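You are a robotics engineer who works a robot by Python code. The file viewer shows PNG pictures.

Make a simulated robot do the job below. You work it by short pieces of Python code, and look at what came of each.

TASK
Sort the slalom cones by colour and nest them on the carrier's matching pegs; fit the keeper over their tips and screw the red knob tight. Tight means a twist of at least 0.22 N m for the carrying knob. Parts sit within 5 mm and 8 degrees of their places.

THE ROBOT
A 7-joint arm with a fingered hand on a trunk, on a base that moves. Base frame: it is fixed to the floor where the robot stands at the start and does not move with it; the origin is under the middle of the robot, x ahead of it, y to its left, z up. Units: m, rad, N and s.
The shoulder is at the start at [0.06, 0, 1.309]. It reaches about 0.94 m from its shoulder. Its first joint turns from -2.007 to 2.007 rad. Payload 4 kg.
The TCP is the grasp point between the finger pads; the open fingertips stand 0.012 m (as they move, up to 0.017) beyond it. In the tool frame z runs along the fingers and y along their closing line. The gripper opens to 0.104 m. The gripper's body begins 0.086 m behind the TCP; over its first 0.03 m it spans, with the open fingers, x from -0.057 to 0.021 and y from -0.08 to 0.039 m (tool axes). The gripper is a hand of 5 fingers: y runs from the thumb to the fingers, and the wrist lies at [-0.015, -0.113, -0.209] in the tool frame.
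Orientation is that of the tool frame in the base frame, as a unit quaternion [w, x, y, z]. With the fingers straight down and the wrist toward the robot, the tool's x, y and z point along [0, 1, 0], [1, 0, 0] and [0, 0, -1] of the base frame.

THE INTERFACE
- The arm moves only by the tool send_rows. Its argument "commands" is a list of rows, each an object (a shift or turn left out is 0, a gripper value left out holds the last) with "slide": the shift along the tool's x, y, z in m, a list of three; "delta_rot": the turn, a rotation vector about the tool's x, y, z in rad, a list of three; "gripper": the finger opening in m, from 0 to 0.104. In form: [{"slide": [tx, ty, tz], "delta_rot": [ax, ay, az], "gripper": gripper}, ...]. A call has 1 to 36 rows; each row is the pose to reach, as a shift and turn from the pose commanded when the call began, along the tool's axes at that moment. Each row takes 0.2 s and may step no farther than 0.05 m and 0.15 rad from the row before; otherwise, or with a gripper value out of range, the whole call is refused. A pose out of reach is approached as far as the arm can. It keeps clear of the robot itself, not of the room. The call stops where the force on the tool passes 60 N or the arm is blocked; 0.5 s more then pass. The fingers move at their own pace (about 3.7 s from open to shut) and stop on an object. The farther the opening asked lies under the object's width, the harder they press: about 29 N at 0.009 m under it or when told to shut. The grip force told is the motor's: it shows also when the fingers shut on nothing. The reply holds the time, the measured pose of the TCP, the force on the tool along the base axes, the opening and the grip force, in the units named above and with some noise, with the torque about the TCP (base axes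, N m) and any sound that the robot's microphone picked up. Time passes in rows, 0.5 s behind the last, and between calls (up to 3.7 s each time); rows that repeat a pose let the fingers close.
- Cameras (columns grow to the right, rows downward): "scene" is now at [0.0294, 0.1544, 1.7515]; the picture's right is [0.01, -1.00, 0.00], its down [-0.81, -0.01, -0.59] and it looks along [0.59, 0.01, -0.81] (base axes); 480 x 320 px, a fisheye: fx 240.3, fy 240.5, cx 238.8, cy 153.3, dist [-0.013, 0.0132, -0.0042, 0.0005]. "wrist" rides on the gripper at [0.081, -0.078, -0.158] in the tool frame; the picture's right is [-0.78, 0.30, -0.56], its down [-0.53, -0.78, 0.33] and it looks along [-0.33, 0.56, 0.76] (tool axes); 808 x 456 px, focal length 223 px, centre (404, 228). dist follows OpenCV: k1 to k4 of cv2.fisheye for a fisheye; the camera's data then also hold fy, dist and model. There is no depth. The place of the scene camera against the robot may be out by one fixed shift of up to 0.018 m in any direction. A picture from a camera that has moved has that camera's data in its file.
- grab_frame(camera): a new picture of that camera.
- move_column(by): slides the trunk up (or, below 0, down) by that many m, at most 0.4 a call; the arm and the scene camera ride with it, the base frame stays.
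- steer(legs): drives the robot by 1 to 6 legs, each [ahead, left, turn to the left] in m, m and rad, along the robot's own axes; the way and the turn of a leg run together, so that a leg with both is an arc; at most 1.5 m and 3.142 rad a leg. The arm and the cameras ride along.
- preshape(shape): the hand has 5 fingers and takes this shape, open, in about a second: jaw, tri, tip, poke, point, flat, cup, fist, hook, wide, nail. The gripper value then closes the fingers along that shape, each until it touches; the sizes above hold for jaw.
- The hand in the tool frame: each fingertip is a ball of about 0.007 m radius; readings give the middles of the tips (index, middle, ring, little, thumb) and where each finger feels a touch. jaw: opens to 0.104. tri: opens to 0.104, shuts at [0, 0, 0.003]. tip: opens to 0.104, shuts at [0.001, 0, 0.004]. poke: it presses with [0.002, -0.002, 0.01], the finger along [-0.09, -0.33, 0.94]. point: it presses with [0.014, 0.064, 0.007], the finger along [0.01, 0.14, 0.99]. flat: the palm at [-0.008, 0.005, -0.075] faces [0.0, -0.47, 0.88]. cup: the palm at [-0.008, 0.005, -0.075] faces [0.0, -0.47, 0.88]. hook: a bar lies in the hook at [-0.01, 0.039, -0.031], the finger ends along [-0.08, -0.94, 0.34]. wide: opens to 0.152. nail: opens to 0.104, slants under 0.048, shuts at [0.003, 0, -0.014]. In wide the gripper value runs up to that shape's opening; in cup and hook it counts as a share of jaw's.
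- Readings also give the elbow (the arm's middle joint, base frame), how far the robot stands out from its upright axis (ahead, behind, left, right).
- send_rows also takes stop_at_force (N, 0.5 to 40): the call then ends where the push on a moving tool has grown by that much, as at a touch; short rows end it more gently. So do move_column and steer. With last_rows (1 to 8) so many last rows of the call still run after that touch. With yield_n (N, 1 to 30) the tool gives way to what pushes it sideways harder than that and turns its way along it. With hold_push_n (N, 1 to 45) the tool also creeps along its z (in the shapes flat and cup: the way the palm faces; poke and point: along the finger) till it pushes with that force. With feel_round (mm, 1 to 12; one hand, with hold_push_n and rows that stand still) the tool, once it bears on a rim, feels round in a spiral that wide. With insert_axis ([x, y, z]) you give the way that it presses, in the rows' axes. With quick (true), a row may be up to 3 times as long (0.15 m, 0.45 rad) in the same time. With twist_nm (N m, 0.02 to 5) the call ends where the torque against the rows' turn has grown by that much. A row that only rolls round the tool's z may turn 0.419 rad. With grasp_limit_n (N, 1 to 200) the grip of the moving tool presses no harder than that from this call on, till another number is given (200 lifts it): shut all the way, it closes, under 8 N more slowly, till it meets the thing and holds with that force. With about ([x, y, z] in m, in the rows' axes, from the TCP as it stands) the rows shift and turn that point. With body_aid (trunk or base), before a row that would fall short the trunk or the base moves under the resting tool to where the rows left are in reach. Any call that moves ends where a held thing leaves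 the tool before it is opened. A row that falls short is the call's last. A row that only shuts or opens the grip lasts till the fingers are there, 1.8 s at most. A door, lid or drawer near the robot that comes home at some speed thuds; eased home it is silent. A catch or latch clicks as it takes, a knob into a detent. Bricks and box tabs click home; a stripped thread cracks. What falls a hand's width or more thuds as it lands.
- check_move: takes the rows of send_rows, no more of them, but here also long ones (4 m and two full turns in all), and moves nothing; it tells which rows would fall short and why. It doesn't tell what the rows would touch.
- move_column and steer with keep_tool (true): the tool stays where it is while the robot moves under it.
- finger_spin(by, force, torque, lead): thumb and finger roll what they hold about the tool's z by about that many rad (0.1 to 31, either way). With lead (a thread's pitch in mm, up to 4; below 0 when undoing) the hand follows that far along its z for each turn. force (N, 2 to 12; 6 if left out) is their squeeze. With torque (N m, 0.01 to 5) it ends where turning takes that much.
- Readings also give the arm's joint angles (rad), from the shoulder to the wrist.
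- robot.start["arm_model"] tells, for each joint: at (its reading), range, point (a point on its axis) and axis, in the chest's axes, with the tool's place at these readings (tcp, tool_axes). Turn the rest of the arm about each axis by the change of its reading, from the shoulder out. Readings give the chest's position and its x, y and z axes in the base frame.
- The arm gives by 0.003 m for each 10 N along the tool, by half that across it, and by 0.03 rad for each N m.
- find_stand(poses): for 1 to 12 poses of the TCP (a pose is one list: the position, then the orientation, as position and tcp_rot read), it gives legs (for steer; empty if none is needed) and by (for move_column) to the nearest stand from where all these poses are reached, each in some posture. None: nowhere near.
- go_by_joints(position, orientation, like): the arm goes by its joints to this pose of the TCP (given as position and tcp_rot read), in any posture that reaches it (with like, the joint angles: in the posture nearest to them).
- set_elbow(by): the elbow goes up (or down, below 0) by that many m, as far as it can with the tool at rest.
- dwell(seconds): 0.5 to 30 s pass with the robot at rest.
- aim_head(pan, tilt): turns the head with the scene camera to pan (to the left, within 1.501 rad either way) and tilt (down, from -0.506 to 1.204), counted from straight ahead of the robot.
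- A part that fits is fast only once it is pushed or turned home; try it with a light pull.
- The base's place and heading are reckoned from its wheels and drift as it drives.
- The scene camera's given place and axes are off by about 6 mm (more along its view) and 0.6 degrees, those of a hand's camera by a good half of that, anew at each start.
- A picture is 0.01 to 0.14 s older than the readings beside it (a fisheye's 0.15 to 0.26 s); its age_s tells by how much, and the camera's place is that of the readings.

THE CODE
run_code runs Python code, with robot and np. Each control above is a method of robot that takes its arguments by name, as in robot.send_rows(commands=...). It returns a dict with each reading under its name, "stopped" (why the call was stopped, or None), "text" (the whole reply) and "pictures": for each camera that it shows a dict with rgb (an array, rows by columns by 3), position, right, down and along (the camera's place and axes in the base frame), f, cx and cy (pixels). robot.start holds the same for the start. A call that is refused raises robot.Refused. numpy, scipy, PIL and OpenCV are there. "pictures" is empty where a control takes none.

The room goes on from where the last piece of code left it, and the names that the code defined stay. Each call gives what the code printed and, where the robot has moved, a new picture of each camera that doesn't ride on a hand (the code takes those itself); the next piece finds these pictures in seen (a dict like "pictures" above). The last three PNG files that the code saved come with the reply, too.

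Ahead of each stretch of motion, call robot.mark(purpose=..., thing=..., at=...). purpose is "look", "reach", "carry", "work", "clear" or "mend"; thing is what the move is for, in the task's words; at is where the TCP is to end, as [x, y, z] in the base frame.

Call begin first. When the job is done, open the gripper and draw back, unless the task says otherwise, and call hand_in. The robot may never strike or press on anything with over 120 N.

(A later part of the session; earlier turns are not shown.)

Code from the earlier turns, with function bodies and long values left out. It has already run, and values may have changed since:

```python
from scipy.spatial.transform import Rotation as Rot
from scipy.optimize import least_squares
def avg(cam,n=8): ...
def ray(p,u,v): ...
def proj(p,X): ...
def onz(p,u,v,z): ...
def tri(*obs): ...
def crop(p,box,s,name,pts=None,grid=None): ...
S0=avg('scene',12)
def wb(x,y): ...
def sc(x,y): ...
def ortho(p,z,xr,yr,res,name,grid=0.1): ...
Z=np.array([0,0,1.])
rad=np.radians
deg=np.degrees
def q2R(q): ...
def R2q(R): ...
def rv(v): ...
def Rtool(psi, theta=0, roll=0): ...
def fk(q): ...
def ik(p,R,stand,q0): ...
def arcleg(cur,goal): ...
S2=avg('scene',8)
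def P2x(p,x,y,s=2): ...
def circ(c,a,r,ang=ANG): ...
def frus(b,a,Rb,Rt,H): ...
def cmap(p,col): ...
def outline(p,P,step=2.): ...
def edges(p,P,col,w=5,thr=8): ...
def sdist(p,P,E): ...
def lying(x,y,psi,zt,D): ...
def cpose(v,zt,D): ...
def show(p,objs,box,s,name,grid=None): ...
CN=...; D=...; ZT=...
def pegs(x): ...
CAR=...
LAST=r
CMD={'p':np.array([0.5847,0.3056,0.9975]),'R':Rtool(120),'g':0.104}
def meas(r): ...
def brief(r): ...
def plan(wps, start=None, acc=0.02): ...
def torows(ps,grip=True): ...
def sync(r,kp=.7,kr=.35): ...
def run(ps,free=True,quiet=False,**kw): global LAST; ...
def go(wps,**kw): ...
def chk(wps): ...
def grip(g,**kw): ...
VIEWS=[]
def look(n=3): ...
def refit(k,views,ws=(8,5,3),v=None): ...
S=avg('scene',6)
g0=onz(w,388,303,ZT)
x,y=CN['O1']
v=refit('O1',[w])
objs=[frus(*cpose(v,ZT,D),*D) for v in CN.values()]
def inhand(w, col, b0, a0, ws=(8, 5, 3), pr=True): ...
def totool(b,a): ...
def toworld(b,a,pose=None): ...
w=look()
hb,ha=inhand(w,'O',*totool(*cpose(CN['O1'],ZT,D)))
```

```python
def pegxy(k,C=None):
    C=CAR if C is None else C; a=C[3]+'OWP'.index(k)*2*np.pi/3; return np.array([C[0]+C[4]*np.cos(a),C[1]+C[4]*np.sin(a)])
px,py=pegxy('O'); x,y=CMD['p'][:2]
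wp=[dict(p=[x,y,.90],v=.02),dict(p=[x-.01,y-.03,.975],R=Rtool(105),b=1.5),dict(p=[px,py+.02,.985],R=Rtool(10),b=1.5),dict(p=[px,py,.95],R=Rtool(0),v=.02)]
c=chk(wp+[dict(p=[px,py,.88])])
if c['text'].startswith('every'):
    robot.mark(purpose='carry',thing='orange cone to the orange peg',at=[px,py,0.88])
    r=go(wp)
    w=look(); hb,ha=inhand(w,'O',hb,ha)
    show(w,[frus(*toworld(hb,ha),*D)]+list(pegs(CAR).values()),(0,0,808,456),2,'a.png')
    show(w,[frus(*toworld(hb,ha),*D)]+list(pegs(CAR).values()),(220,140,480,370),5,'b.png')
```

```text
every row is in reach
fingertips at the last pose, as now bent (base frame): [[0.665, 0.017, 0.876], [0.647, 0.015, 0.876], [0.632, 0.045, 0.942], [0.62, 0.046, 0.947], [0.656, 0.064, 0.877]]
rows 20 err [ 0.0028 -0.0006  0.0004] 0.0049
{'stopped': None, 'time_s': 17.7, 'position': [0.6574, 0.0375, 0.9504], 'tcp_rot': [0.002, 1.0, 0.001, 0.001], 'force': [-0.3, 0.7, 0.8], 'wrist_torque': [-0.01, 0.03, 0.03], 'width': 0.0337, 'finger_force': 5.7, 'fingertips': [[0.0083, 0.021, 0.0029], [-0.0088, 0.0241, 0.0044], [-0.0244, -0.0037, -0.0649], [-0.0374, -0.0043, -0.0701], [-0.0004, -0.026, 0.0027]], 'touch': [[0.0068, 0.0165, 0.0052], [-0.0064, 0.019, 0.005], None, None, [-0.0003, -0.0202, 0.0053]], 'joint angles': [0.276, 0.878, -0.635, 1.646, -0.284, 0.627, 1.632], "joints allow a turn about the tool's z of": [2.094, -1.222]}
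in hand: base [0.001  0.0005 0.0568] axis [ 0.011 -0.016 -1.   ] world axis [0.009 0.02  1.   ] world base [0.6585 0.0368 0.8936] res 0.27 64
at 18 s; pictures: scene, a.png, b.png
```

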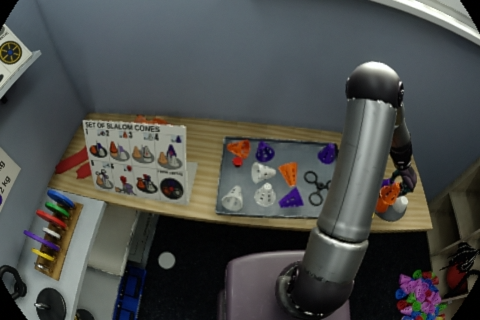

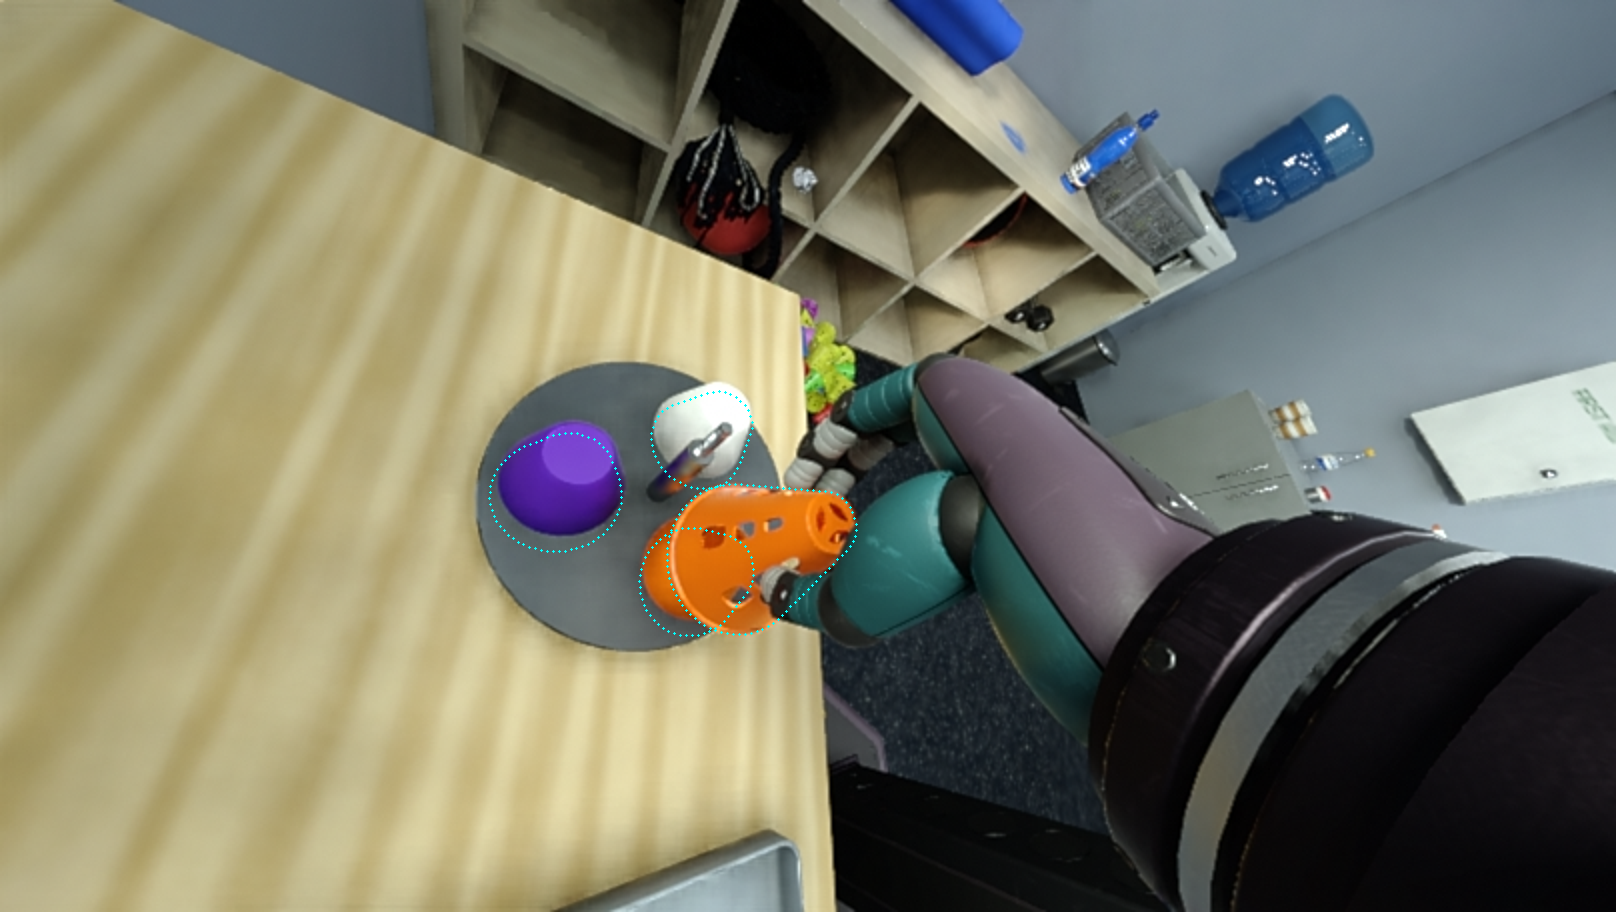

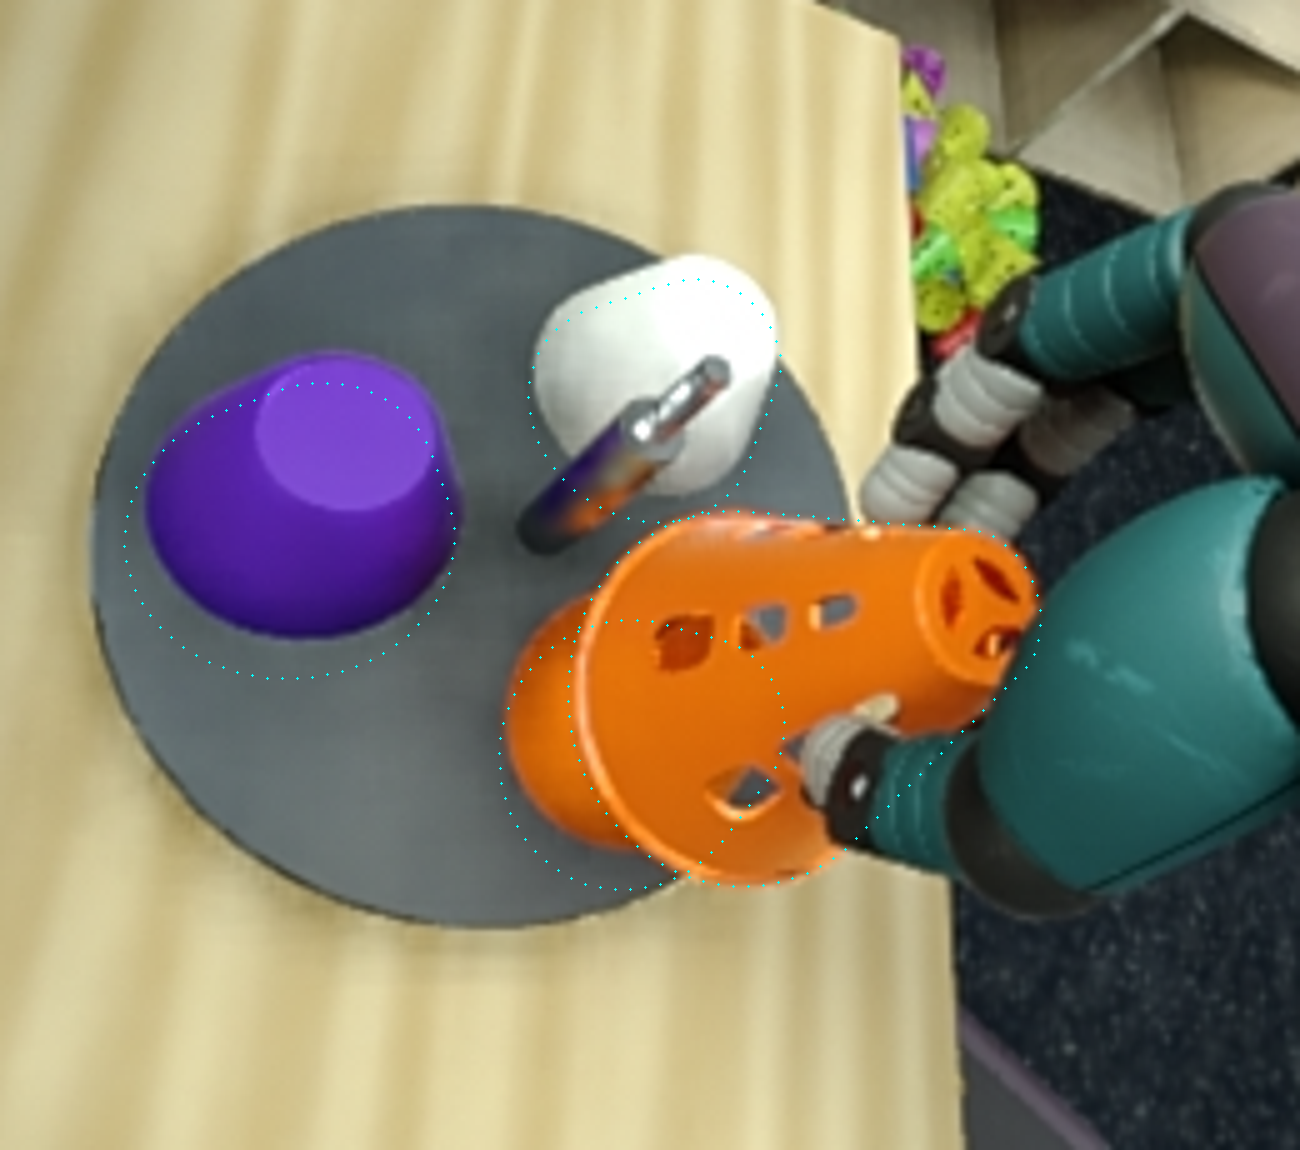

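```python
HE=np.zeros(7)
def corr(p,he=None,dv=None):
    he=HE if he is None else he; raw=p.get('raw') or {k:p[k] for k in ('position','right','down','along','f')}
    Rc=np.stack([raw['right'],raw['down'],raw['along']],1); t=he[:3]+(0 if dv is None else dv[:3]); a=he[3:6]+(0 if dv is None else dv[3:])
    q=dict(p); q['raw']=raw; q['position']=raw['position']+Rc@t; R2=Rc@rv(a); q['right'],q['down'],q['along']=R2.T; q['f']=raw['f']*(1+he[6]); return q
# nominal camera in the tool frame
Ts=[(w_['tcp'][1].T@(w_['position']-w_['tcp'][0]),w_['tcp'][1].T@np.stack([w_['right'],w_['down'],w_['along']],1)) for w_ in VIEWS if 'tcp' in w_]
for t,R_ in Ts: print(t.round(4),R_[:,2].round(4),R_[:,0].round(4))
CT=np.mean([t for t,_ in Ts],0); CR=Rot.from_matrix([R_ for _,R_ in Ts]).mean().as_matrix()
TOOLCAM=dict(position=CT,right=CR[:,0],down=CR[:,1],along=CR[:,2],f=223.,cx=404.,cy=228.)
TIPOBS=[([0.0091,0.0388,0.0046],(280+622/5-.5,170+272/5-.5)),([-0.0091,0.039,0.0046],(280+692/5-.5,170+318/5-.5)),([0.0083,0.021,0.0029],(220+897/5-.5,140+493/5-.5))]
for X,uv in TIPOBS: print(proj(TOOLCAM,X),uv)
PAR={'he':HE.copy(),'D':D.copy(),'ZT':np.array([ZT]),'CAR':CAR+np.r_[.002,-.009,0,0,0,0,0,0],'disc':np.array([.1]),'stud':np.array([.925])}
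for k in CN: PAR[k]=np.array(CN[k])
def model(n,P):
    if n in CN: return frus(*cpose(P[n],P['ZT'][0],P['D']),*P['D']),n[0]
    if n[:3]=='peg': return pegs(P['CAR'])[n[3]],n[3]
    if n=='disc': return frus(P['CAR'][:3]-Z*.003,Z,P['disc'][0],P['disc'][0],.003),'K'
    if n[:3]=='stk':
        b=np.r_[pegxy(n[3],P['CAR']),P['CAR'][2]]; return np.vstack([frus(b,Z,*P['D']),frus(b+Z*P['pitch'][0]*(int(n[4])-1),Z,*P['D'])]),n[3]
still=['W1','P1','O2','O3','W2','W3','P2','P3']; car=['pegO','pegW','pegP','disc']
OBS={0:still+car,1:still+car,3:['O1','P1','O2','O3','W2','P2'],4:['O1','O2','O3','W2','P2'],6:['pegW','pegP','disc']}
STUD={0:(924/2-.5,783/2-.5),1:(280+1272/5-.5,225+939/5-.5),6:(220+713/5-.5,140+368/5-.5)}
def BA(ws=(6,3,2.5),nf=12):
    global HE,D,ZT,CAR
    vs=list(OBS)
    for i in vs: PAR.setdefault(i,np.zeros(6))
    ks=list(PAR); ix=np.r_[0,np.cumsum([len(PAR[k]) for k in ks])]
    un=lambda x:{k:x[ix[j]:ix[j+1]] for j,k in enumerate(ks)}
    for w_ in ws:
        Es={(i,n):edges(corr(VIEWS[i],PAR['he'],PAR[i]),*model(n,PAR),w_) for i in vs for n in OBS[i]}
        def f(x):
            P=un(x); o=[]; ms={}
            for i in vs:
                c=corr(VIEWS[i],P['he'],P[i])
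                for n in OBS[i]:
                    if n not in ms: ms[n]=model(n,P)[0]
                    d=sdist(c,ms[n],Es[i,n]); o.append(.5*np.sign(d)*np.sqrt(np.log1p((d/.6)**2)))
                if i in STUD: o.append((proj(c,np.r_[P['CAR'][:2],P['stud']])[0]-STUD[i])/.6)
                o.append(P[i]/np.r_[[.0005]*3,[.0015]*3])
            c=corr(TOOLCAM,P['he'])
            for X,uv in TIPOBS: o.append((proj(c,X)[0]-uv)/.8)
            o.append(P['he']/np.r_[[.004]*3,[.007]*3,.005]); return np.concatenate(o)
        s=least_squares(f,np.concatenate([PAR[k] for k in ks]),x_scale='jac',max_nfev=nf); PAR.update(un(s.x))
    HE=PAR['he'];D=PAR['D'];ZT=PAR['ZT'][0];CAR=PAR['CAR']
    for k in ks: print(k,np.round(PAR[k],4))
    print('median',np.median(abs(s.fun)))
import time; t=time.time(); BA(); print(time.time()-t)
c=corr(VIEWS[6]); show(c,[model(n,PAR)[0] for n in car],(220,140,480,370),5,'b.png')
c=corr(VIEWS[1]); show(c,[model(n,PAR)[0] for n in car+still],(0,0,560,456),3,'a.png')
```

```text
[ 0.0802 -0.0779 -0.1583] [-0.3324  0.5557  0.7621] [-0.7762  0.2977 -0.5558]
[ 0.0802 -0.0779 -0.1583] [-0.3324  0.5557  0.7621] [-0.7762  0.2977 -0.5558]
[ 0.0814 -0.0773 -0.1589] [-0.3338  0.5559  0.7613] [-0.7763  0.2962 -0.5566]
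[ 0.0814 -0.0774 -0.1589] [-0.3338  0.5565  0.7609] [-0.776   0.2961 -0.5569]
[ 0.0793 -0.0788 -0.1573] [-0.3354  0.5564  0.7602] [-0.7754  0.2953 -0.5582]
[[403.25973763 229.92429463]] (403.9, 223.9)
[[417.72590715 239.63577579]] (417.9, 233.1)
[[399.11755681 245.14709029]] (398.9, 238.1)
he [-0.0002  0.0061  0.0013  0.0008 -0.0001  0.0033  0.0002]
D [0.0382 0.0124 0.0797]
ZT [0.8041]
CAR [ 6.9920e-01 -1.8000e-03  8.0760e-01  2.5256e+00  5.6200e-02  3.4200e-02
  2.0000e-02  4.7500e-02]
disc [0.1005]
stud [0.9196]
O1 [0.7075 0.442 ]
W1 [0.4618 0.473 ]
P1 [0.761  0.3273]
O2 [ 0.6067  0.4517 -2.4085]
O3 [0.5914 0.6324 1.6984]
W2 [ 0.5149  0.5455 -0.8354]
W3 [0.3613 0.5539 0.3068]
P2 [0.6088 0.5532 0.6474]
P3 [0.509  0.3585 2.3971]
0 [-0.      0.0003  0.0004 -0.0007  0.0004  0.    ]
1 [-0.0007  0.0002  0.0002 -0.0003 -0.0013  0.0008]
3 [ 0.0002 -0.0004 -0.0006  0.0005  0.     -0.0004]
4 [ 0.0001 -0.0001  0.0003  0.0003  0.0007 -0.0006]
6 [ 0.0002 -0.0003 -0.0003  0.0009  0.0001  0.0004]
median 0.20392327317833278
16.055922985076904
at 18 s; pictures: b.png, a.png
```

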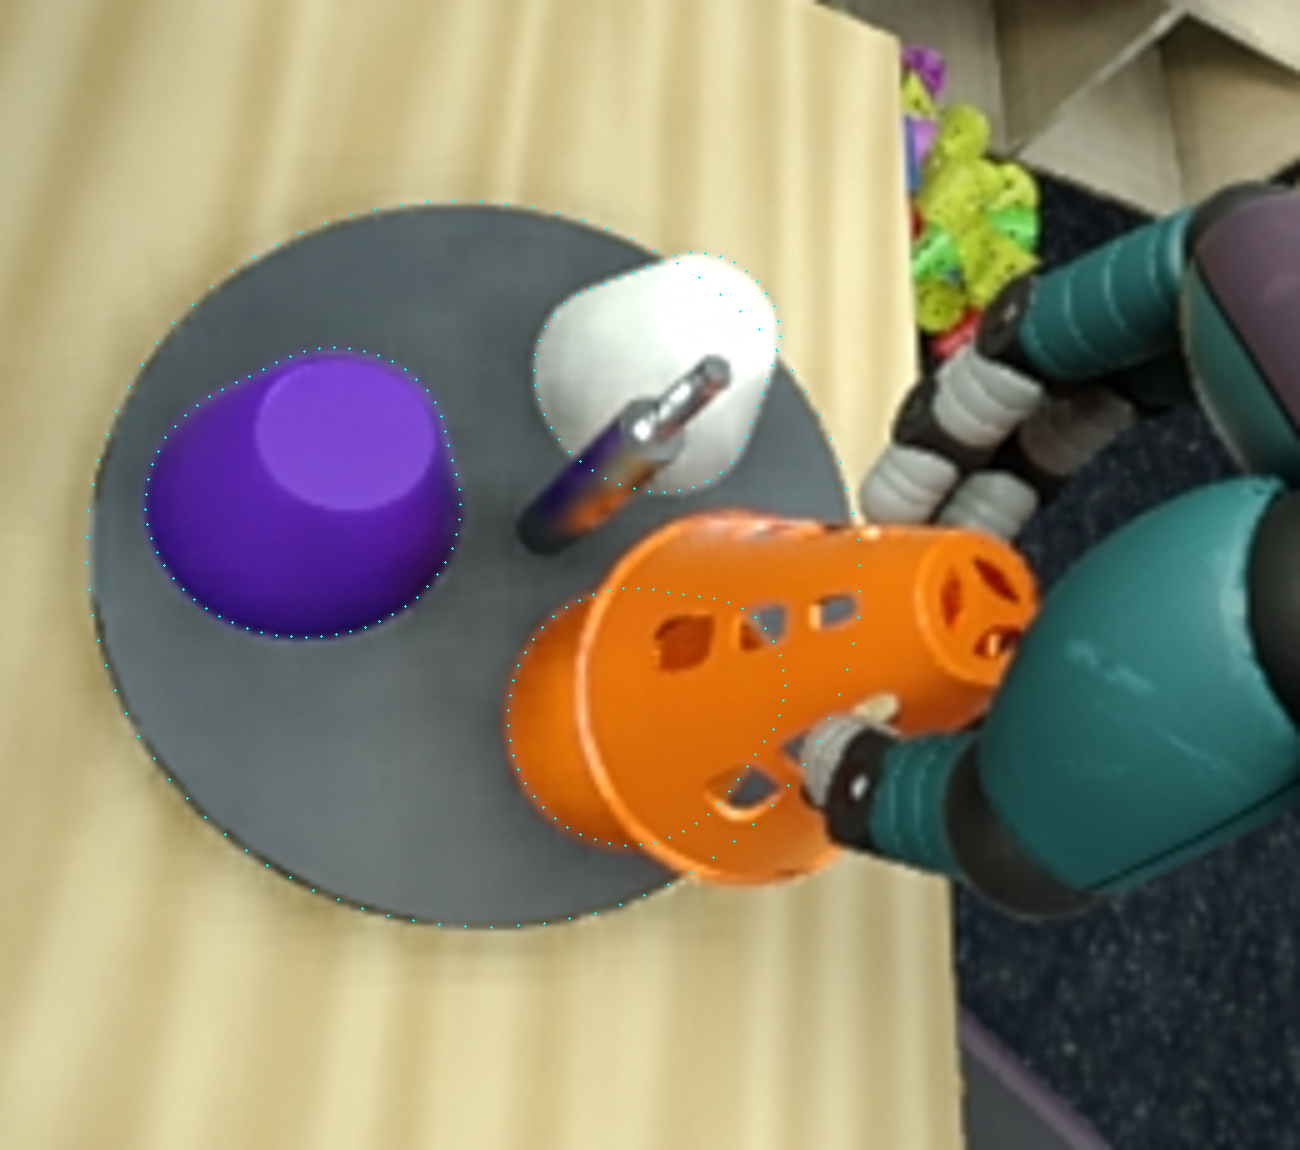

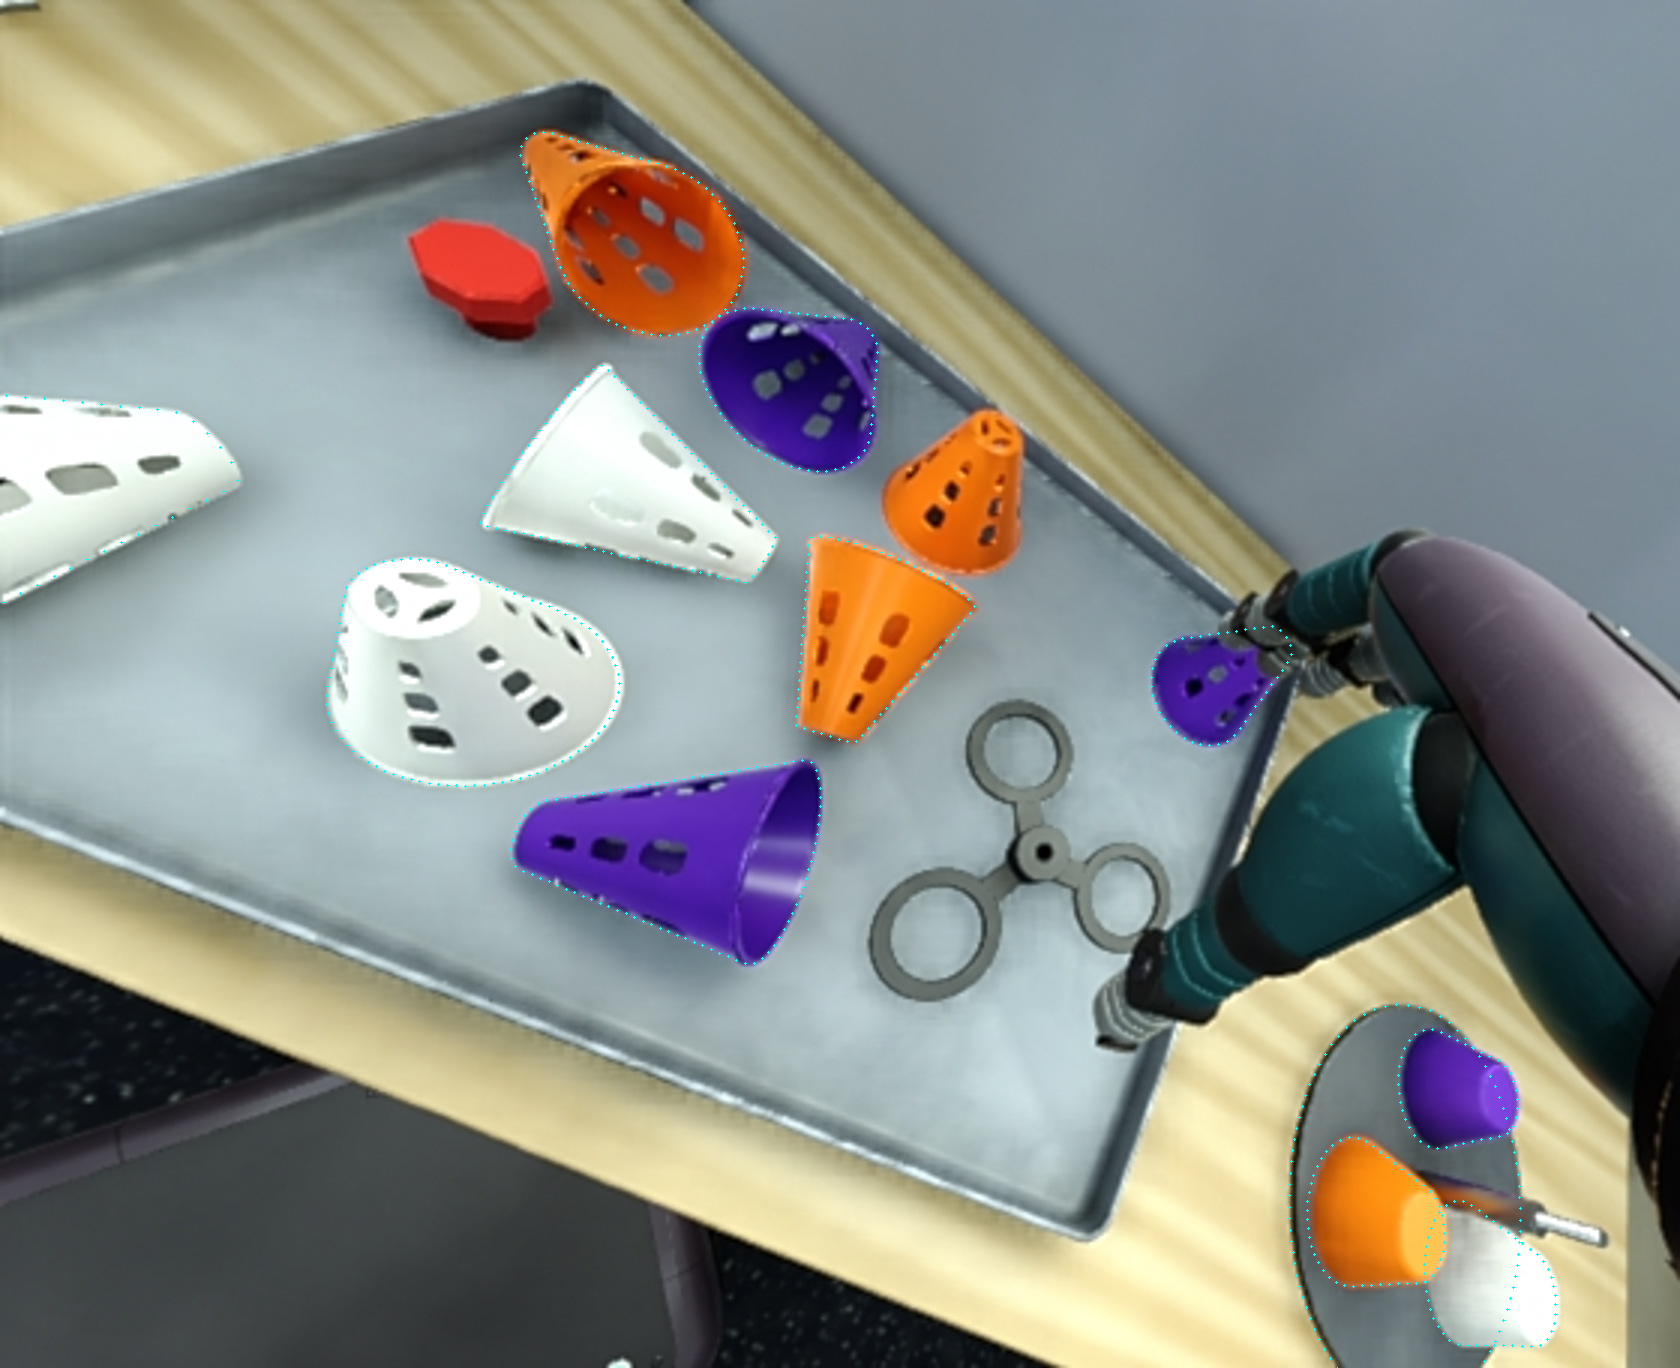

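```python
for k in CN: CN[k]=list(PAR[k])
def look(n=3):
    w=avg('wrist',n); w['tcp']=meas(LAST); w['tips']=LAST.get('fingertips'); VIEWS.append(w); print('view',len(VIEWS)-1); return corr(w)
w=corr(VIEWS[6]); hb,ha=inhand(w,'O',hb,ha)
R_=Rtool(0); tgt=np.r_[pegxy('O'),CAR[2]+.002]-R_@hb; print(tgt)
robot.mark(purpose='carry',thing='orange cone onto the orange peg',at=list(tgt))
r=go([dict(p=tgt+Z*.04,R=R_,v=.02),dict(p=tgt,v=.013)])
w=look(); hb2,ha2=inhand(w,'O',hb,ha)
show(w,[frus(*toworld(hb2,ha2),*D)]+[model(n,PAR)[0] for n in car],(200,100,480,370),4,'b.png')
```

```text
in hand: base [-0.0015 -0.0041  0.0581] axis [ 0.009 -0.021 -1.   ] world axis [0.007 0.025 1.   ] world base [0.656  0.0414 0.8923] res 0.32 61
[0.65484404 0.0266302  0.86767838]
rows 7 err [0.0008 0.0009 0.0034] 0.0045
{'stopped': None, 'time_s': 19.7, 'position': [0.6556, 0.0275, 0.8711], 'tcp_rot': [-0.001, 1.0, 0.002, 0.0], 'force': [1.2, 1.9, 9.9], 'wrist_torque': [-0.01, -0.02, 0.01], 'width': 0.0338, 'finger_force': 8.5, 'fingertips': [[0.0083, 0.0196, 0.0042], [-0.0084, 0.0229, 0.0027], [-0.0244, -0.0037, -0.0649], [-0.0374, -0.0043, -0.0701], [-0.0007, -0.0264, 0.0024]], 'touch': [[0.0066, 0.0163, 0.0051], [-0.0067, 0.0178, 0.0054], None, None, [0.0012, -0.0222, 0.0046]], 'joint angles': [0.318, 1.068, -0.609, 1.606, -0.241, 0.496, 1.679], "joints allow a turn about the tool's z of": [2.094, -6.283]}
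view 7
in hand: base [ 0.0002 -0.0036  0.0548] axis [ 0.046 -0.041 -0.998] world axis [0.046 0.039 0.998] world base [0.6558 0.0313 0.8163] res 0.27 80
at 20 s; pictures: scene, b.png
```

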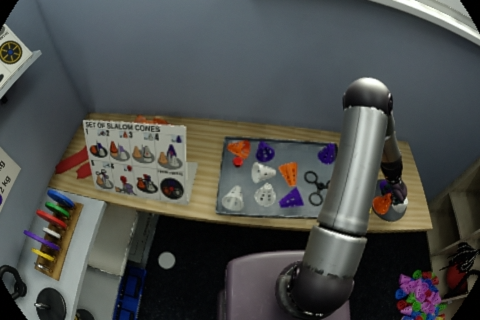

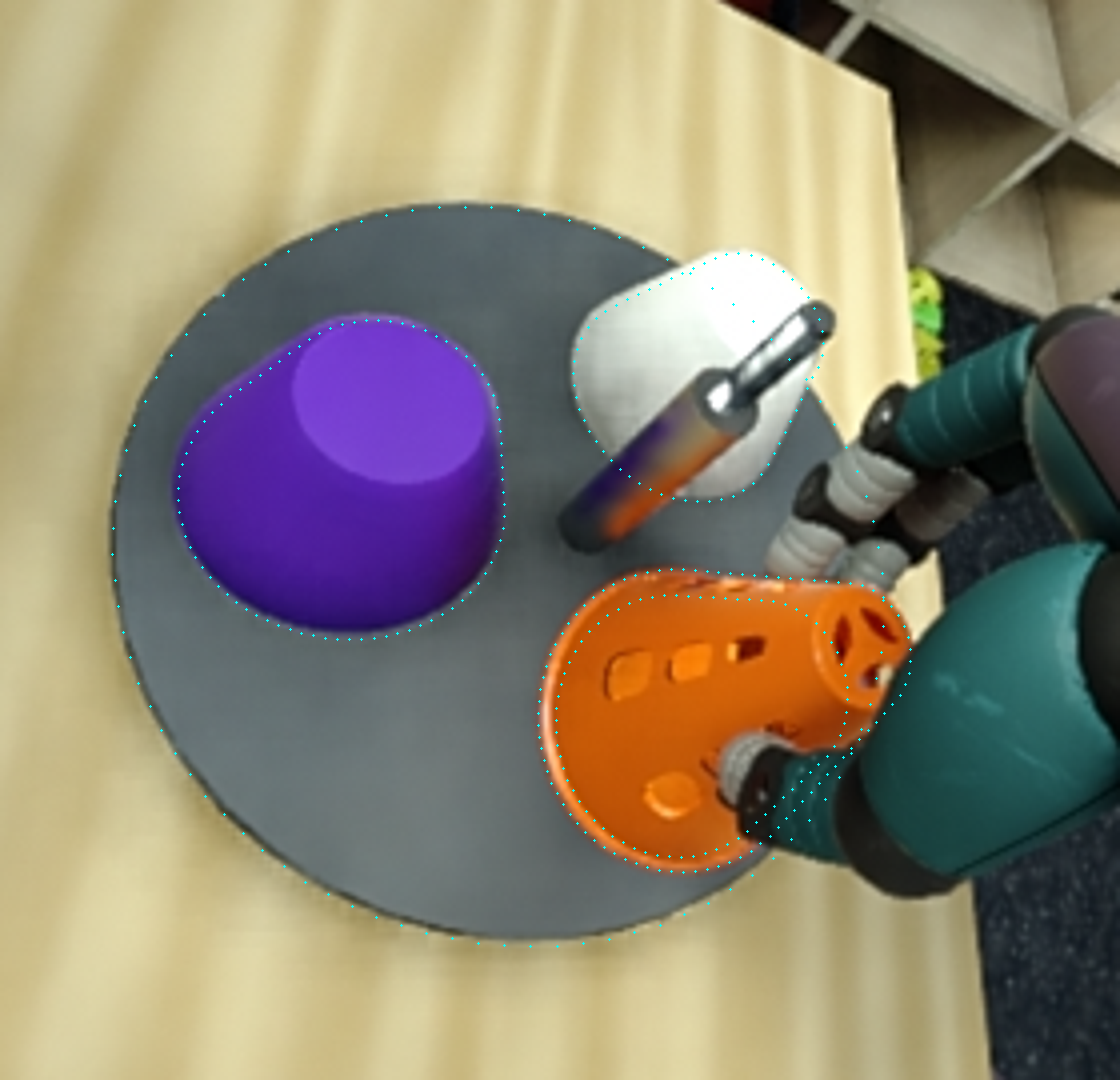

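```python
NB=np.array([.92,.39,0]);NB/=np.linalg.norm(NB)
w0,w1=corr(VIEWS[0]),corr(VIEWS[1])
KN=tri(P2x(w0,364,309),P2x(w1,319,174),P2x(corr(VIEWS[3]),208,453)); print('knob top',KN); KN=KN[0]
TC=[tri(P2x(w0,415,198),P2x(w1,398,53),P2x(corr(VIEWS[3]),357,198))[0],onz(w0,399,237,.822),onz(w0,332,390,.822)]; print('tray corners',TC)
TC.append(TC[0]+TC[2]-TC[1])
# leaflet: foot from the wrist view, top corner from the scene views
print('foot corner',onz(w0,80,98,.803),'scene foot',onz(S2,593/3+2,488/3-1,.803),onz(S2,567/3+2,612/3-1,.803),'sheet bottom',onz(S2,561/3+2,603/3-1,.806),onz(S2,287/3+2,568/3-1,.806))
for z_ in (.95,1.0,1.03,1.06): a_,b_=onz(S2,557/3+2,379/3-1,z_),onz(S2,249/3+2,360/3-1,z_); print(z_,a_.round(3),b_.round(3),np.linalg.norm(a_-b_).round(3), onz(S0,890/11+1.5,165+108/11-1.5,z_).round(3))
```

```text
knob top (array([0.5283, 0.6333, 0.8363]), [0.0008, 0.0012, 0.0009])
tray corners [array([0.613 , 0.7421, 0.8327]), array([0.84373228, 0.31161723, 0.822     ]), array([0.53269352, 0.14859344, 0.822     ])]
foot corner [0.45619211 0.77629074 0.803     ] scene foot [0.45824593 0.78482159 0.803     ] [0.28981823 0.70360268 0.803     ] sheet bottom [0.29485163 0.71613236 0.806     ] [0.10905001 1.0873081  0.806     ]
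0.95 [0.498 0.849 0.95 ] [0.289 1.319 0.95 ] 0.514 [0.495 0.872 0.95 ]
1.0 [0.465 0.812 1.   ] [0.273 1.247 1.   ] 0.475 [0.466 0.828 1.   ]
1.03 [0.446 0.79  1.03 ] [0.263 1.203 1.03 ] 0.452 [0.448 0.801 1.03 ]
1.06 [0.427 0.768 1.06 ] [0.253 1.16  1.06 ] 0.429 [0.431 0.774 1.06 ]
at 20 s; pictures: none, as the robot has not moved
```

```python
ZB=.802
e=[onz(w0,302/2,0,ZB),onz(w0,880/2,490/2,ZB),onz(w1,452/2,0,ZB),onz(w1,866/2,378/2,ZB),onz(corr(VIEWS[3]),345/2,0,ZB),onz(corr(VIEWS[3]),805/2,411/2,ZB)]
e=np.array(e); c_=np.polyfit(e[:,1],e[:,0],1); NB=np.array([1,-c_[0],0]); NB/=np.linalg.norm(NB); WALL=(e@NB).mean(); print('wall',NB,(e@NB).round(3))
print('front edge',onz(w0,0,280,ZB)@NB,onz(w0,400,454,ZB)@NB)
TC=[onz(w0,415/2,198/2,.828),onz(w0,399,237,.828),onz(w0,332,390,.828)]; TC.append(TC[0]+TC[2]-TC[1]); print(np.round(TC,3))
def seg(a,b,ra,rb,n): return [(*(np.array(a)*(1-t)+np.array(b)*t),ra*(1-t)+rb*t) for t in np.linspace(0,1,n)]
def hand(g):
    h=g/2;o={}
    for n,x in (('index',.009),('middle',-.009)):
        o[n]=seg([x,h+.007,.004],[x,h+.015,-.016],.007,.009,3)+seg([x,h+.015,-.016],[x*1.2,h*.7+.027,-.042],.009,.01,3)+seg([x*1.2,h*.7+.027,-.042],[x*1.3,.028,-.08],.01,.012,4)
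    o['ring']=seg([-.029,.028,-.08],[-.028,.02,-.035],.011,.01,4)+seg([-.028,.02,-.035],[-.026,-.006,-.037],.01,.008,3)
    o['little']=seg([-.047,.02,-.085],[-.045,.013,-.045],.011,.01,4)+seg([-.045,.013,-.045],[-.04,-.008,-.044],.01,.008,3)
    o['thumb']=seg([0,-h-.007,.002],[.002,-h-.012,-.022],.007,.01,3)+seg([.002,-h-.012,-.022],[.005,-.03-h*.4,-.055],.01,.013,3)+seg([.005,-.03-h*.4,-.055],[.006,-.035,-.11],.014,.018,4)
    o['palm']=sum([seg([x,.025,-.083],[x*.7-.005,-.045,-.122],.016,.024,5) for x in (.006,-.018,-.042)],[])
    o['wrist']=seg([-.015,-.06,-.138],[-.015,-.113,-.209],.04,.048,5)
    o['camera']=[(.083,-.09,-.166,.027)]+seg([.083,-.09,-.166],[.02,-.085,-.17],.012,.012,3)
    return o
LF=[np.array([.295,.712,.806]),np.array([.42,.762,1.07]),np.array([-.186,.375,0])]
def dfrus(P,b,a,Rb,Rt,H):
    s=(P-b)@a; r=np.linalg.norm(P-b-np.outer(s,a),axis=1); Q=np.stack([s,r],1); V=np.array([[0,0],[0,Rb],[H,Rt],[H,0]]); d=[]
    for A,B in zip(V[:-1],V[1:]):
        t=np.clip((Q-A)@(B-A)/((B-A)@(B-A)),0,1); d.append(np.linalg.norm(Q-A-np.outer(t,B-A),axis=1))
    d=np.min(d,0); return np.where((s>0)&(s<H)&(r<Rb+(Rt-Rb)*s/H),-d,d)
def drect(P,o,u,v):
    a=np.clip((P-o)@u/(u@u),0,1); b=np.clip((P-o)@v/(v@v),0,1); return np.linalg.norm(P-o-np.outer(a,u)-np.outer(b,v),axis=1)
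ONTRAY=set(still); STK={'O':1,'W':0,'P':0}; ZS=.812; PITCH=.008; KEEP=np.array([.604,.30,ZT])
def env(P):
    o={'wall':WALL-P@NB,'bench':np.hypot(np.maximum(.52-P@NB,0),P[:,2]-ZT)*np.where((P@NB>.52)&(P[:,2]<ZT),-1,1),'leaflet':drect(P,LF[0],LF[1]-LF[0],LF[2])}
    o['rim']=np.min([drect(P,TC[i],TC[(i+1)%4]-TC[i],-Z*.025) for i in range(4)],0)-.002
    for k in ONTRAY: o[k]=dfrus(P,*cpose(CN[k],ZT,D),*D)
    if KN is not None: o['knob']=dfrus(P,np.r_[KN[:2],ZT],Z,.022,.022,KN[2]-ZT)
    if KEEP is not None: o['keeper']=dfrus(P,KEEP,Z,.014,.014,.024)
    o['disc']=dfrus(P,np.r_[CAR[:2],.8],Z,.1,.1,.012); o['post']=np.minimum(dfrus(P,np.r_[CAR[:2],.8],Z,.007,.007,.09),dfrus(P,np.r_[CAR[:2],.8],Z,.004,.004,.124))
    for k,n in STK.items(): o['stack'+k]=dfrus(P,np.r_[pegxy(k),ZS+PITCH*(n-1)],Z,*D) if n else dfrus(P,np.r_[pegxy(k),.81],Z,*CAR[5:])
    return o
def clear(poses,held=None,skip=(),top=4,qs=None):
    best={}
    for j,(p,R,g) in enumerate(poses):
        H_=hand(g)
        if held is not None: H_['held']=[(*x,.001) for x in frus(*held,*D)[::4]]
        names=sum([[n]*len(v) for n,v in H_.items()],[]); S=np.array(sum(H_.values(),[])); P=p+S[:,:3]@R.T; r=S[:,3]
        if qs is not None:
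            pts=fk(qs[j])[2]@rv(Z*STAND[2]).T+[STAND[0],STAND[1],STAND[3]]; F=np.array(seg(pts[3],pts[5],.055,.045,10)); P=np.vstack([P,F[:,:3]]); r=np.r_[r,F[:,3]]; names+=['forearm']*10
        for k,d in env(P).items():
            if k in skip: continue
            d=d-r; i=d.argmin()
            if k not in best or d[i]<best[k][0]: best[k]=(round(float(d[i]),4),names[i],j)
    return sorted(best.items(),key=lambda kv:kv[1][0])[:top]
STAND=(0.1213,0.2168,np.arctan2(.5016,.8651),1.1685)
def lygrasp(k,theta,roll=0,flip=False,s=.052,up=0,yaw=0):
    b,a=cpose(CN[k],ZT,D); R=Rtool(deg(CN[k][2])+yaw,theta)
    if flip: R=R@rv(Z*np.pi)
    R=rv(a*rad(roll)*(-1 if flip else 1))@R
    return b+a*s+Z*up-R@np.array([0,0,.003]),R
for k in ('O2','O3'):
  for flip in (False,True):
    for th,ro in ((20,0),(20,8),(30,0),(30,8),(40,0),(40,8),(48,0)):
        p_,R_=lygrasp(k,th,ro,flip); q,e_=ik(p_,R_,STAND,np.array([0,1,0,1.6,0,.8,0 if flip else 1.5]))
        print(k,flip,th,ro,q.round(2),round(e_,3),clear([(p_,R_,.062)],qs=[q],top=5))
```

```text
wall [0.91224203 0.40965165 0.        ] [0.988 0.986 0.986 0.993 0.986 0.975]
front edge 0.5006284648174059 0.5034535228958663
[[0.613 0.746 0.828]
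 [0.839 0.312 0.828]
 [0.532 0.151 0.828]
 [0.306 0.585 0.828]]
O2 False 20 0 [ 0.16  1.06 -0.32  1.73  1.27  1.07  3.  ] 0.0 [('O2', (0.0014, 'ring', 0)), ('bench', (0.0093, 'index', 0)), ('W2', (0.0223, 'middle', 0)), ('P3', (0.0309, 'index', 0)), ('W1', (0.0348, 'index', 0))]
O2 False 20 8 [ 0.18  0.98 -0.22  1.81  1.26  0.84  3.  ] 0.0 [('O2', (0.0014, 'ring', 0)), ('bench', (0.0043, 'index', 0)), ('W2', (0.0206, 'middle', 0)), ('W1', (0.0286, 'index', 0)), ('P3', (0.0334, 'palm', 0))]
O2 False 30 0 [ 0.46  1.03 -0.    1.81  1.22  0.87  2.78] 0.0 [('O2', (0.006, 'middle', 0)), ('bench', (0.008, 'index', 0)), ('P3', (0.0189, 'palm', 0)), ('W2', (0.0231, 'middle', 0)), ('W1', (0.0323, 'index', 0))]
O2 False 30 8 [ 0.41  0.97 -0.    1.9   1.35  0.72  2.68] 0.0 [('bench', (0.003, 'index', 0)), ('O2', (0.006, 'middle', 0)), ('P3', (0.0195, 'palm', 0)), ('W2', (0.021, 'middle', 0)), ('W1', (0.0257, 'index', 0))]
O2 False 40 0 [ 0.51  1.06 -0.    1.86  1.39  0.93  2.46] 0.0 [('P3', (0.0042, 'palm', 0)), ('O2', (0.0062, 'middle', 0)), ('bench', (0.0068, 'index', 0)), ('W2', (0.024, 'middle', 0)), ('W1', (0.0297, 'index', 0))]
O2 False 40 8 [ 0.46  1.01 -0.    1.95  1.56  0.8   2.32] 0.0 [('bench', (0.0018, 'index', 0)), ('P3', (0.0056, 'palm', 0)), ('O2', (0.0062, 'middle', 0)), ('W2', (0.0216, 'middle', 0)), ('W1', (0.0234, 'index', 0))]
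O2 False 48 0 [ 0.55  1.11 -0.    1.89  1.5   1.01  2.24] 0.0 [('P3', (-0.0078, 'palm', 0)), ('bench', (0.006, 'index', 0)), ('O2', (0.0064, 'middle', 0)), ('rim', (0.0191, 'camera', 0)), ('W2', (0.0249, 'middle', 0))]
O2 True 20 0 [-0.13  0.97 -0.    2.07  1.18 -0.68  0.4 ] 0.0 [('P3', (-0.0081, 'little', 0)), ('O2', (0.006, 'index', 0)), ('bench', (0.0093, 'middle', 0)), ('W2', (0.0299, 'thumb', 0)), ('W1', (0.0407, 'wrist', 0))]
O2 True 20 8 [-0.04  0.93 -0.    2.09  1.02 -0.53  0.45] 0.0 [('P3', (-0.0057, 'little', 0)), ('bench', (0.0043, 'middle', 0)), ('O2', (0.006, 'index', 0)), ('W2', (0.0326, 'thumb', 0)), ('W1', (0.0468, 'thumb', 0))]
O2 True 30 0 [-0.12  1.02 -0.    2.13  0.89 -0.82  0.78] 0.0 [('P3', (-0.0142, 'little', 0)), ('O2', (0.006, 'index', 0)), ('bench', (0.008, 'middle', 0)), ('W2', (0.0301, 'thumb', 0)), ('W1', (0.0369, 'wrist', 0))]
O2 True 30 8 [-0.02  0.98 -0.    2.16  0.68 -0.7   0.88] 0.0 [('P3', (-0.0102, 'little', 0)), ('bench', (0.003, 'middle', 0)), ('O2', (0.006, 'index', 0)), ('W2', (0.0327, 'thumb', 0)), ('keeper', (0.0432, 'middle', 0))]
O2 True 40 0 [-0.11  1.11  0.    2.17  0.71 -1.02  1.06] 0.0 [('P3', (-0.0165, 'little', 0)), ('O2', (0.0062, 'index', 0)), ('bench', (0.0068, 'middle', 0)), ('W2', (0.0302, 'thumb', 0)), ('W1', (0.0368, 'wrist', 0))]
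O2 True 40 8 [-0.01  1.07  0.    2.2   0.49 -0.92  1.15] 0.0 [('P3', (-0.0148, 'little', 0)), ('bench', (0.0018, 'middle', 0)), ('O2', (0.0062, 'index', 0)), ('W2', (0.0328, 'thumb', 0)), ('keeper', (0.0396, 'middle', 0))]
O2 True 48 0 [-0.11  1.2   0.    2.18  0.62 -1.19  1.23] 0.0 [('P3', (-0.0217, 'palm', 0)), ('bench', (0.006, 'middle', 0)), ('O2', (0.0064, 'index', 0)), ('W2', (0.0302, 'thumb', 0)), ('W1', (0.0361, 'thumb', 0))]
O3 False 20 0 [-0.5   1.22 -0.    1.2  -1.04  0.84  1.55] 0.0 [('rim', (0.0013, 'index', 0)), ('O3', (0.0014, 'ring', 0)), ('bench', (0.0093, 'index', 0)), ('knob', (0.0187, 'thumb', 0)), ('leaflet', (0.0197, 'wrist', 0))]
O3 False 20 8 [-0.46  1.24 -0.    1.09 -0.81  0.88  1.32] 0.0 [('rim', (-0.004, 'index', 0)), ('O3', (0.0014, 'ring', 0)), ('bench', (0.0043, 'index', 0)), ('knob', (0.0203, 'thumb', 0)), ('leaflet', (0.0331, 'forearm', 0))]
O3 False 30 0 [-0.53  1.31 -0.    1.03 -0.99  1.04  1.39] 0.0 [('leaflet', (-0.0026, 'forearm', 0)), ('rim', (-0.001, 'index', 0)), ('O3', (0.006, 'middle', 0)), ('bench', (0.008, 'index', 0)), ('knob', (0.0188, 'thumb', 0))]
O3 False 30 8 [-0.5   1.34 -0.    0.92 -0.82  1.09  1.2 ] 0.0 [('rim', (-0.0061, 'index', 0)), ('bench', (0.003, 'index', 0)), ('O3', (0.006, 'middle', 0)), ('leaflet', (0.0135, 'forearm', 0)), ('knob', (0.0204, 'thumb', 0))]
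O3 False 40 0 [-0.56  1.42 -0.    0.85 -0.99  1.23  1.25] 0.0 [('leaflet', (-0.0197, 'forearm', 0)), ('rim', (-0.0039, 'index', 0)), ('O3', (0.0062, 'middle', 0)), ('bench', (0.0068, 'index', 0)), ('knob', (0.0189, 'thumb', 0))]
O3 False 40 8 [-0.53  1.46 -0.    0.72 -0.84  1.29  1.07] 0.0 [('rim', (-0.0069, 'index', 0)), ('leaflet', (-0.0057, 'forearm', 0)), ('bench', (0.0018, 'index', 0)), ('O3', (0.0062, 'middle', 0)), ('knob', (0.0206, 'thumb', 0))]
O3 False 48 0 [-0.58  1.53 -0.    0.66 -1.    1.39  1.12] 0.0 [('leaflet', (-0.0219, 'forearm', 0)), ('rim', (-0.0059, 'index', 0)), ('bench', (0.006, 'index', 0)), ('O3', (0.0064, 'middle', 0)), ('knob', (0.019, 'thumb', 0))]
O3 True 20 0 [-0.28  1.74 -0.08  0.03  0.26  1.93 -2.34] 0.194 [('wall', (-0.0085, 'wrist', 0)), ('O3', (0.006, 'index', 0)), ('rim', (0.0072, 'middle', 0)), ('bench', (0.0093, 'middle', 0)), ('knob', (0.0107, 'index', 0))]
O3 True 20 8 [-0.31  1.73 -0.04  0.03  0.13  1.89 -2.34] 0.115 [('bench', (0.0043, 'middle', 0)), ('rim', (0.0053, 'middle', 0)), ('O3', (0.006, 'index', 0)), ('knob', (0.0085, 'index', 0)), ('wall', (0.0195, 'wrist', 0))]
O3 True 30 0 [-0.32  1.74 -0.11  0.03  0.2   1.96 -2.27] 0.279 [('wall', (-0.0179, 'wrist', 0)), ('rim', (0.0037, 'ring', 0)), ('O3', (0.006, 'index', 0)), ('bench', (0.008, 'middle', 0)), ('knob', (0.0115, 'index', 0))]
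O3 True 30 8 [-0.35  1.74 -0.07  0.03  0.08  1.92 -2.26] 0.202 [('rim', (0.001, 'ring', 0)), ('bench', (0.003, 'middle', 0)), ('O3', (0.006, 'index', 0)), ('wall', (0.0091, 'wrist', 0)), ('knob', (0.0104, 'index', 0))]
O3 True 40 0 [-0.35  1.75 -0.14  0.03  0.15  2.   -2.2 ] 0.368 [('wall', (-0.0262, 'wrist', 0)), ('rim', (-0.0025, 'ring', 0)), ('O3', (0.0062, 'index', 0)), ('bench', (0.0068, 'middle', 0)), ('knob', (0.0121, 'index', 0))]
O3 True 40 8 [-0.38  1.75 -0.09  0.03  0.03  1.95 -2.18] 0.294 [('rim', (-0.0045, 'ring', 0)), ('wall', (-0.001, 'wrist', 0)), ('bench', (0.0018, 'middle', 0)), ('O3', (0.0062, 'index', 0)), ('knob', (0.0108, 'index', 0))]
O3 True 48 0 [-0.37  1.75 -0.05  0.06 -0.    2.01 -2.16] 0.442 [('wall', (-0.032, 'wrist', 0)), ('rim', (-0.0077, 'ring', 0)), ('bench', (0.006, 'middle', 0)), ('O3', (0.0064, 'index', 0)), ('knob', (0.0127, 'index', 0))]
at 20 s; pictures: none, as the robot has not moved
```

```python
def traj_q(ps,q0=None):
    q=np.array(LAST['joint angles']) if q0 is None else q0; out=[]
    for p,R,g in ps: q,_=ik(p,R,STAND,q); out.append(q)
    return out
pg,Rg=lygrasp('O2',34); pre=pg-.03*Rg[:,2]+Z*.025
p0=CMD['p'].copy()
wp=[dict(p=p0+Z*.075,g=.062,v=.03,b=1.2),dict(p=pre+[0,-.02,.06],R=Rg,b=1.5),dict(p=pre,v=.025)]
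c=chk(wp+[dict(p=pg)])
ps=plan(wp,dict(CMD,g=.048)); print(clear(ps,top=6)); print(clear(plan([dict(p=pg,v=.01)],dict(p=pre,R=Rg,g=.062))))
if c['text'].startswith('every'):
    robot.mark(purpose='clear',thing='orange cone on its peg',at=list(p0))
    grip(.048,quiet=True)
    robot.mark(purpose='reach',thing='lying orange cone',at=list(pg))
    r=go(wp)
    w=look(); v=refit('O2',[w])
    objs=[frus(*cpose(CN[k],ZT,D),*D) for k in ONTRAY]
    show(w,objs,(0,0,808,456),2,'a.png')
```

```text
every row is in reach
fingertips at the last pose, as now bent (base frame): [[0.551, 0.429, 0.817], [0.559, 0.441, 0.827], [0.559, 0.404, 0.892], [0.565, 0.408, 0.903], [0.587, 0.399, 0.822]]
[('stackO', (0.0059, 'thumb', 0)), ('post', (0.0206, 'index', 0)), ('O2', (0.033, 'middle', 24)), ('P3', (0.0364, 'index', 24)), ('stackW', (0.0396, 'index', 0)), ('W1', (0.0437, 'index', 24))]
[('O2', (0.0061, 'middle', 6)), ('bench', (0.0075, 'index', 6)), ('P3', (0.013, 'palm', 6)), ('W2', (0.0234, 'middle', 6))]
rows 25 err [-0.0013 -0.0011 -0.0023] 0.0033
{'stopped': None, 'time_s': 27.4, 'position': [0.5549, 0.4052, 0.8745], 'tcp_rot': [0.273, -0.344, 0.892, 0.104], 'force': [-0.5, 0.0, -0.4], 'wrist_torque': [0.01, 0.04, -0.03], 'width': 0.0596, 'finger_force': 0.1, 'fingertips': [[0.0084, 0.0372, 0.0047], [-0.0088, 0.0382, 0.004], [-0.0252, -0.0069, -0.0549], [-0.0354, -0.009, -0.0621], [-0.0004, -0.0384, 0.0036]], 'joint angles': [0.295, 0.909, -0.253, 1.943, 1.379, 1.079, 2.641], "joints allow a turn about the tool's z of": [2.094, -4.014]}
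view 8
O2 [0.6075 0.4477] [-138.1] was [0.6067 0.4517] [-138.] res 0.25 69
at 27 s; pictures: scene, a.png
```

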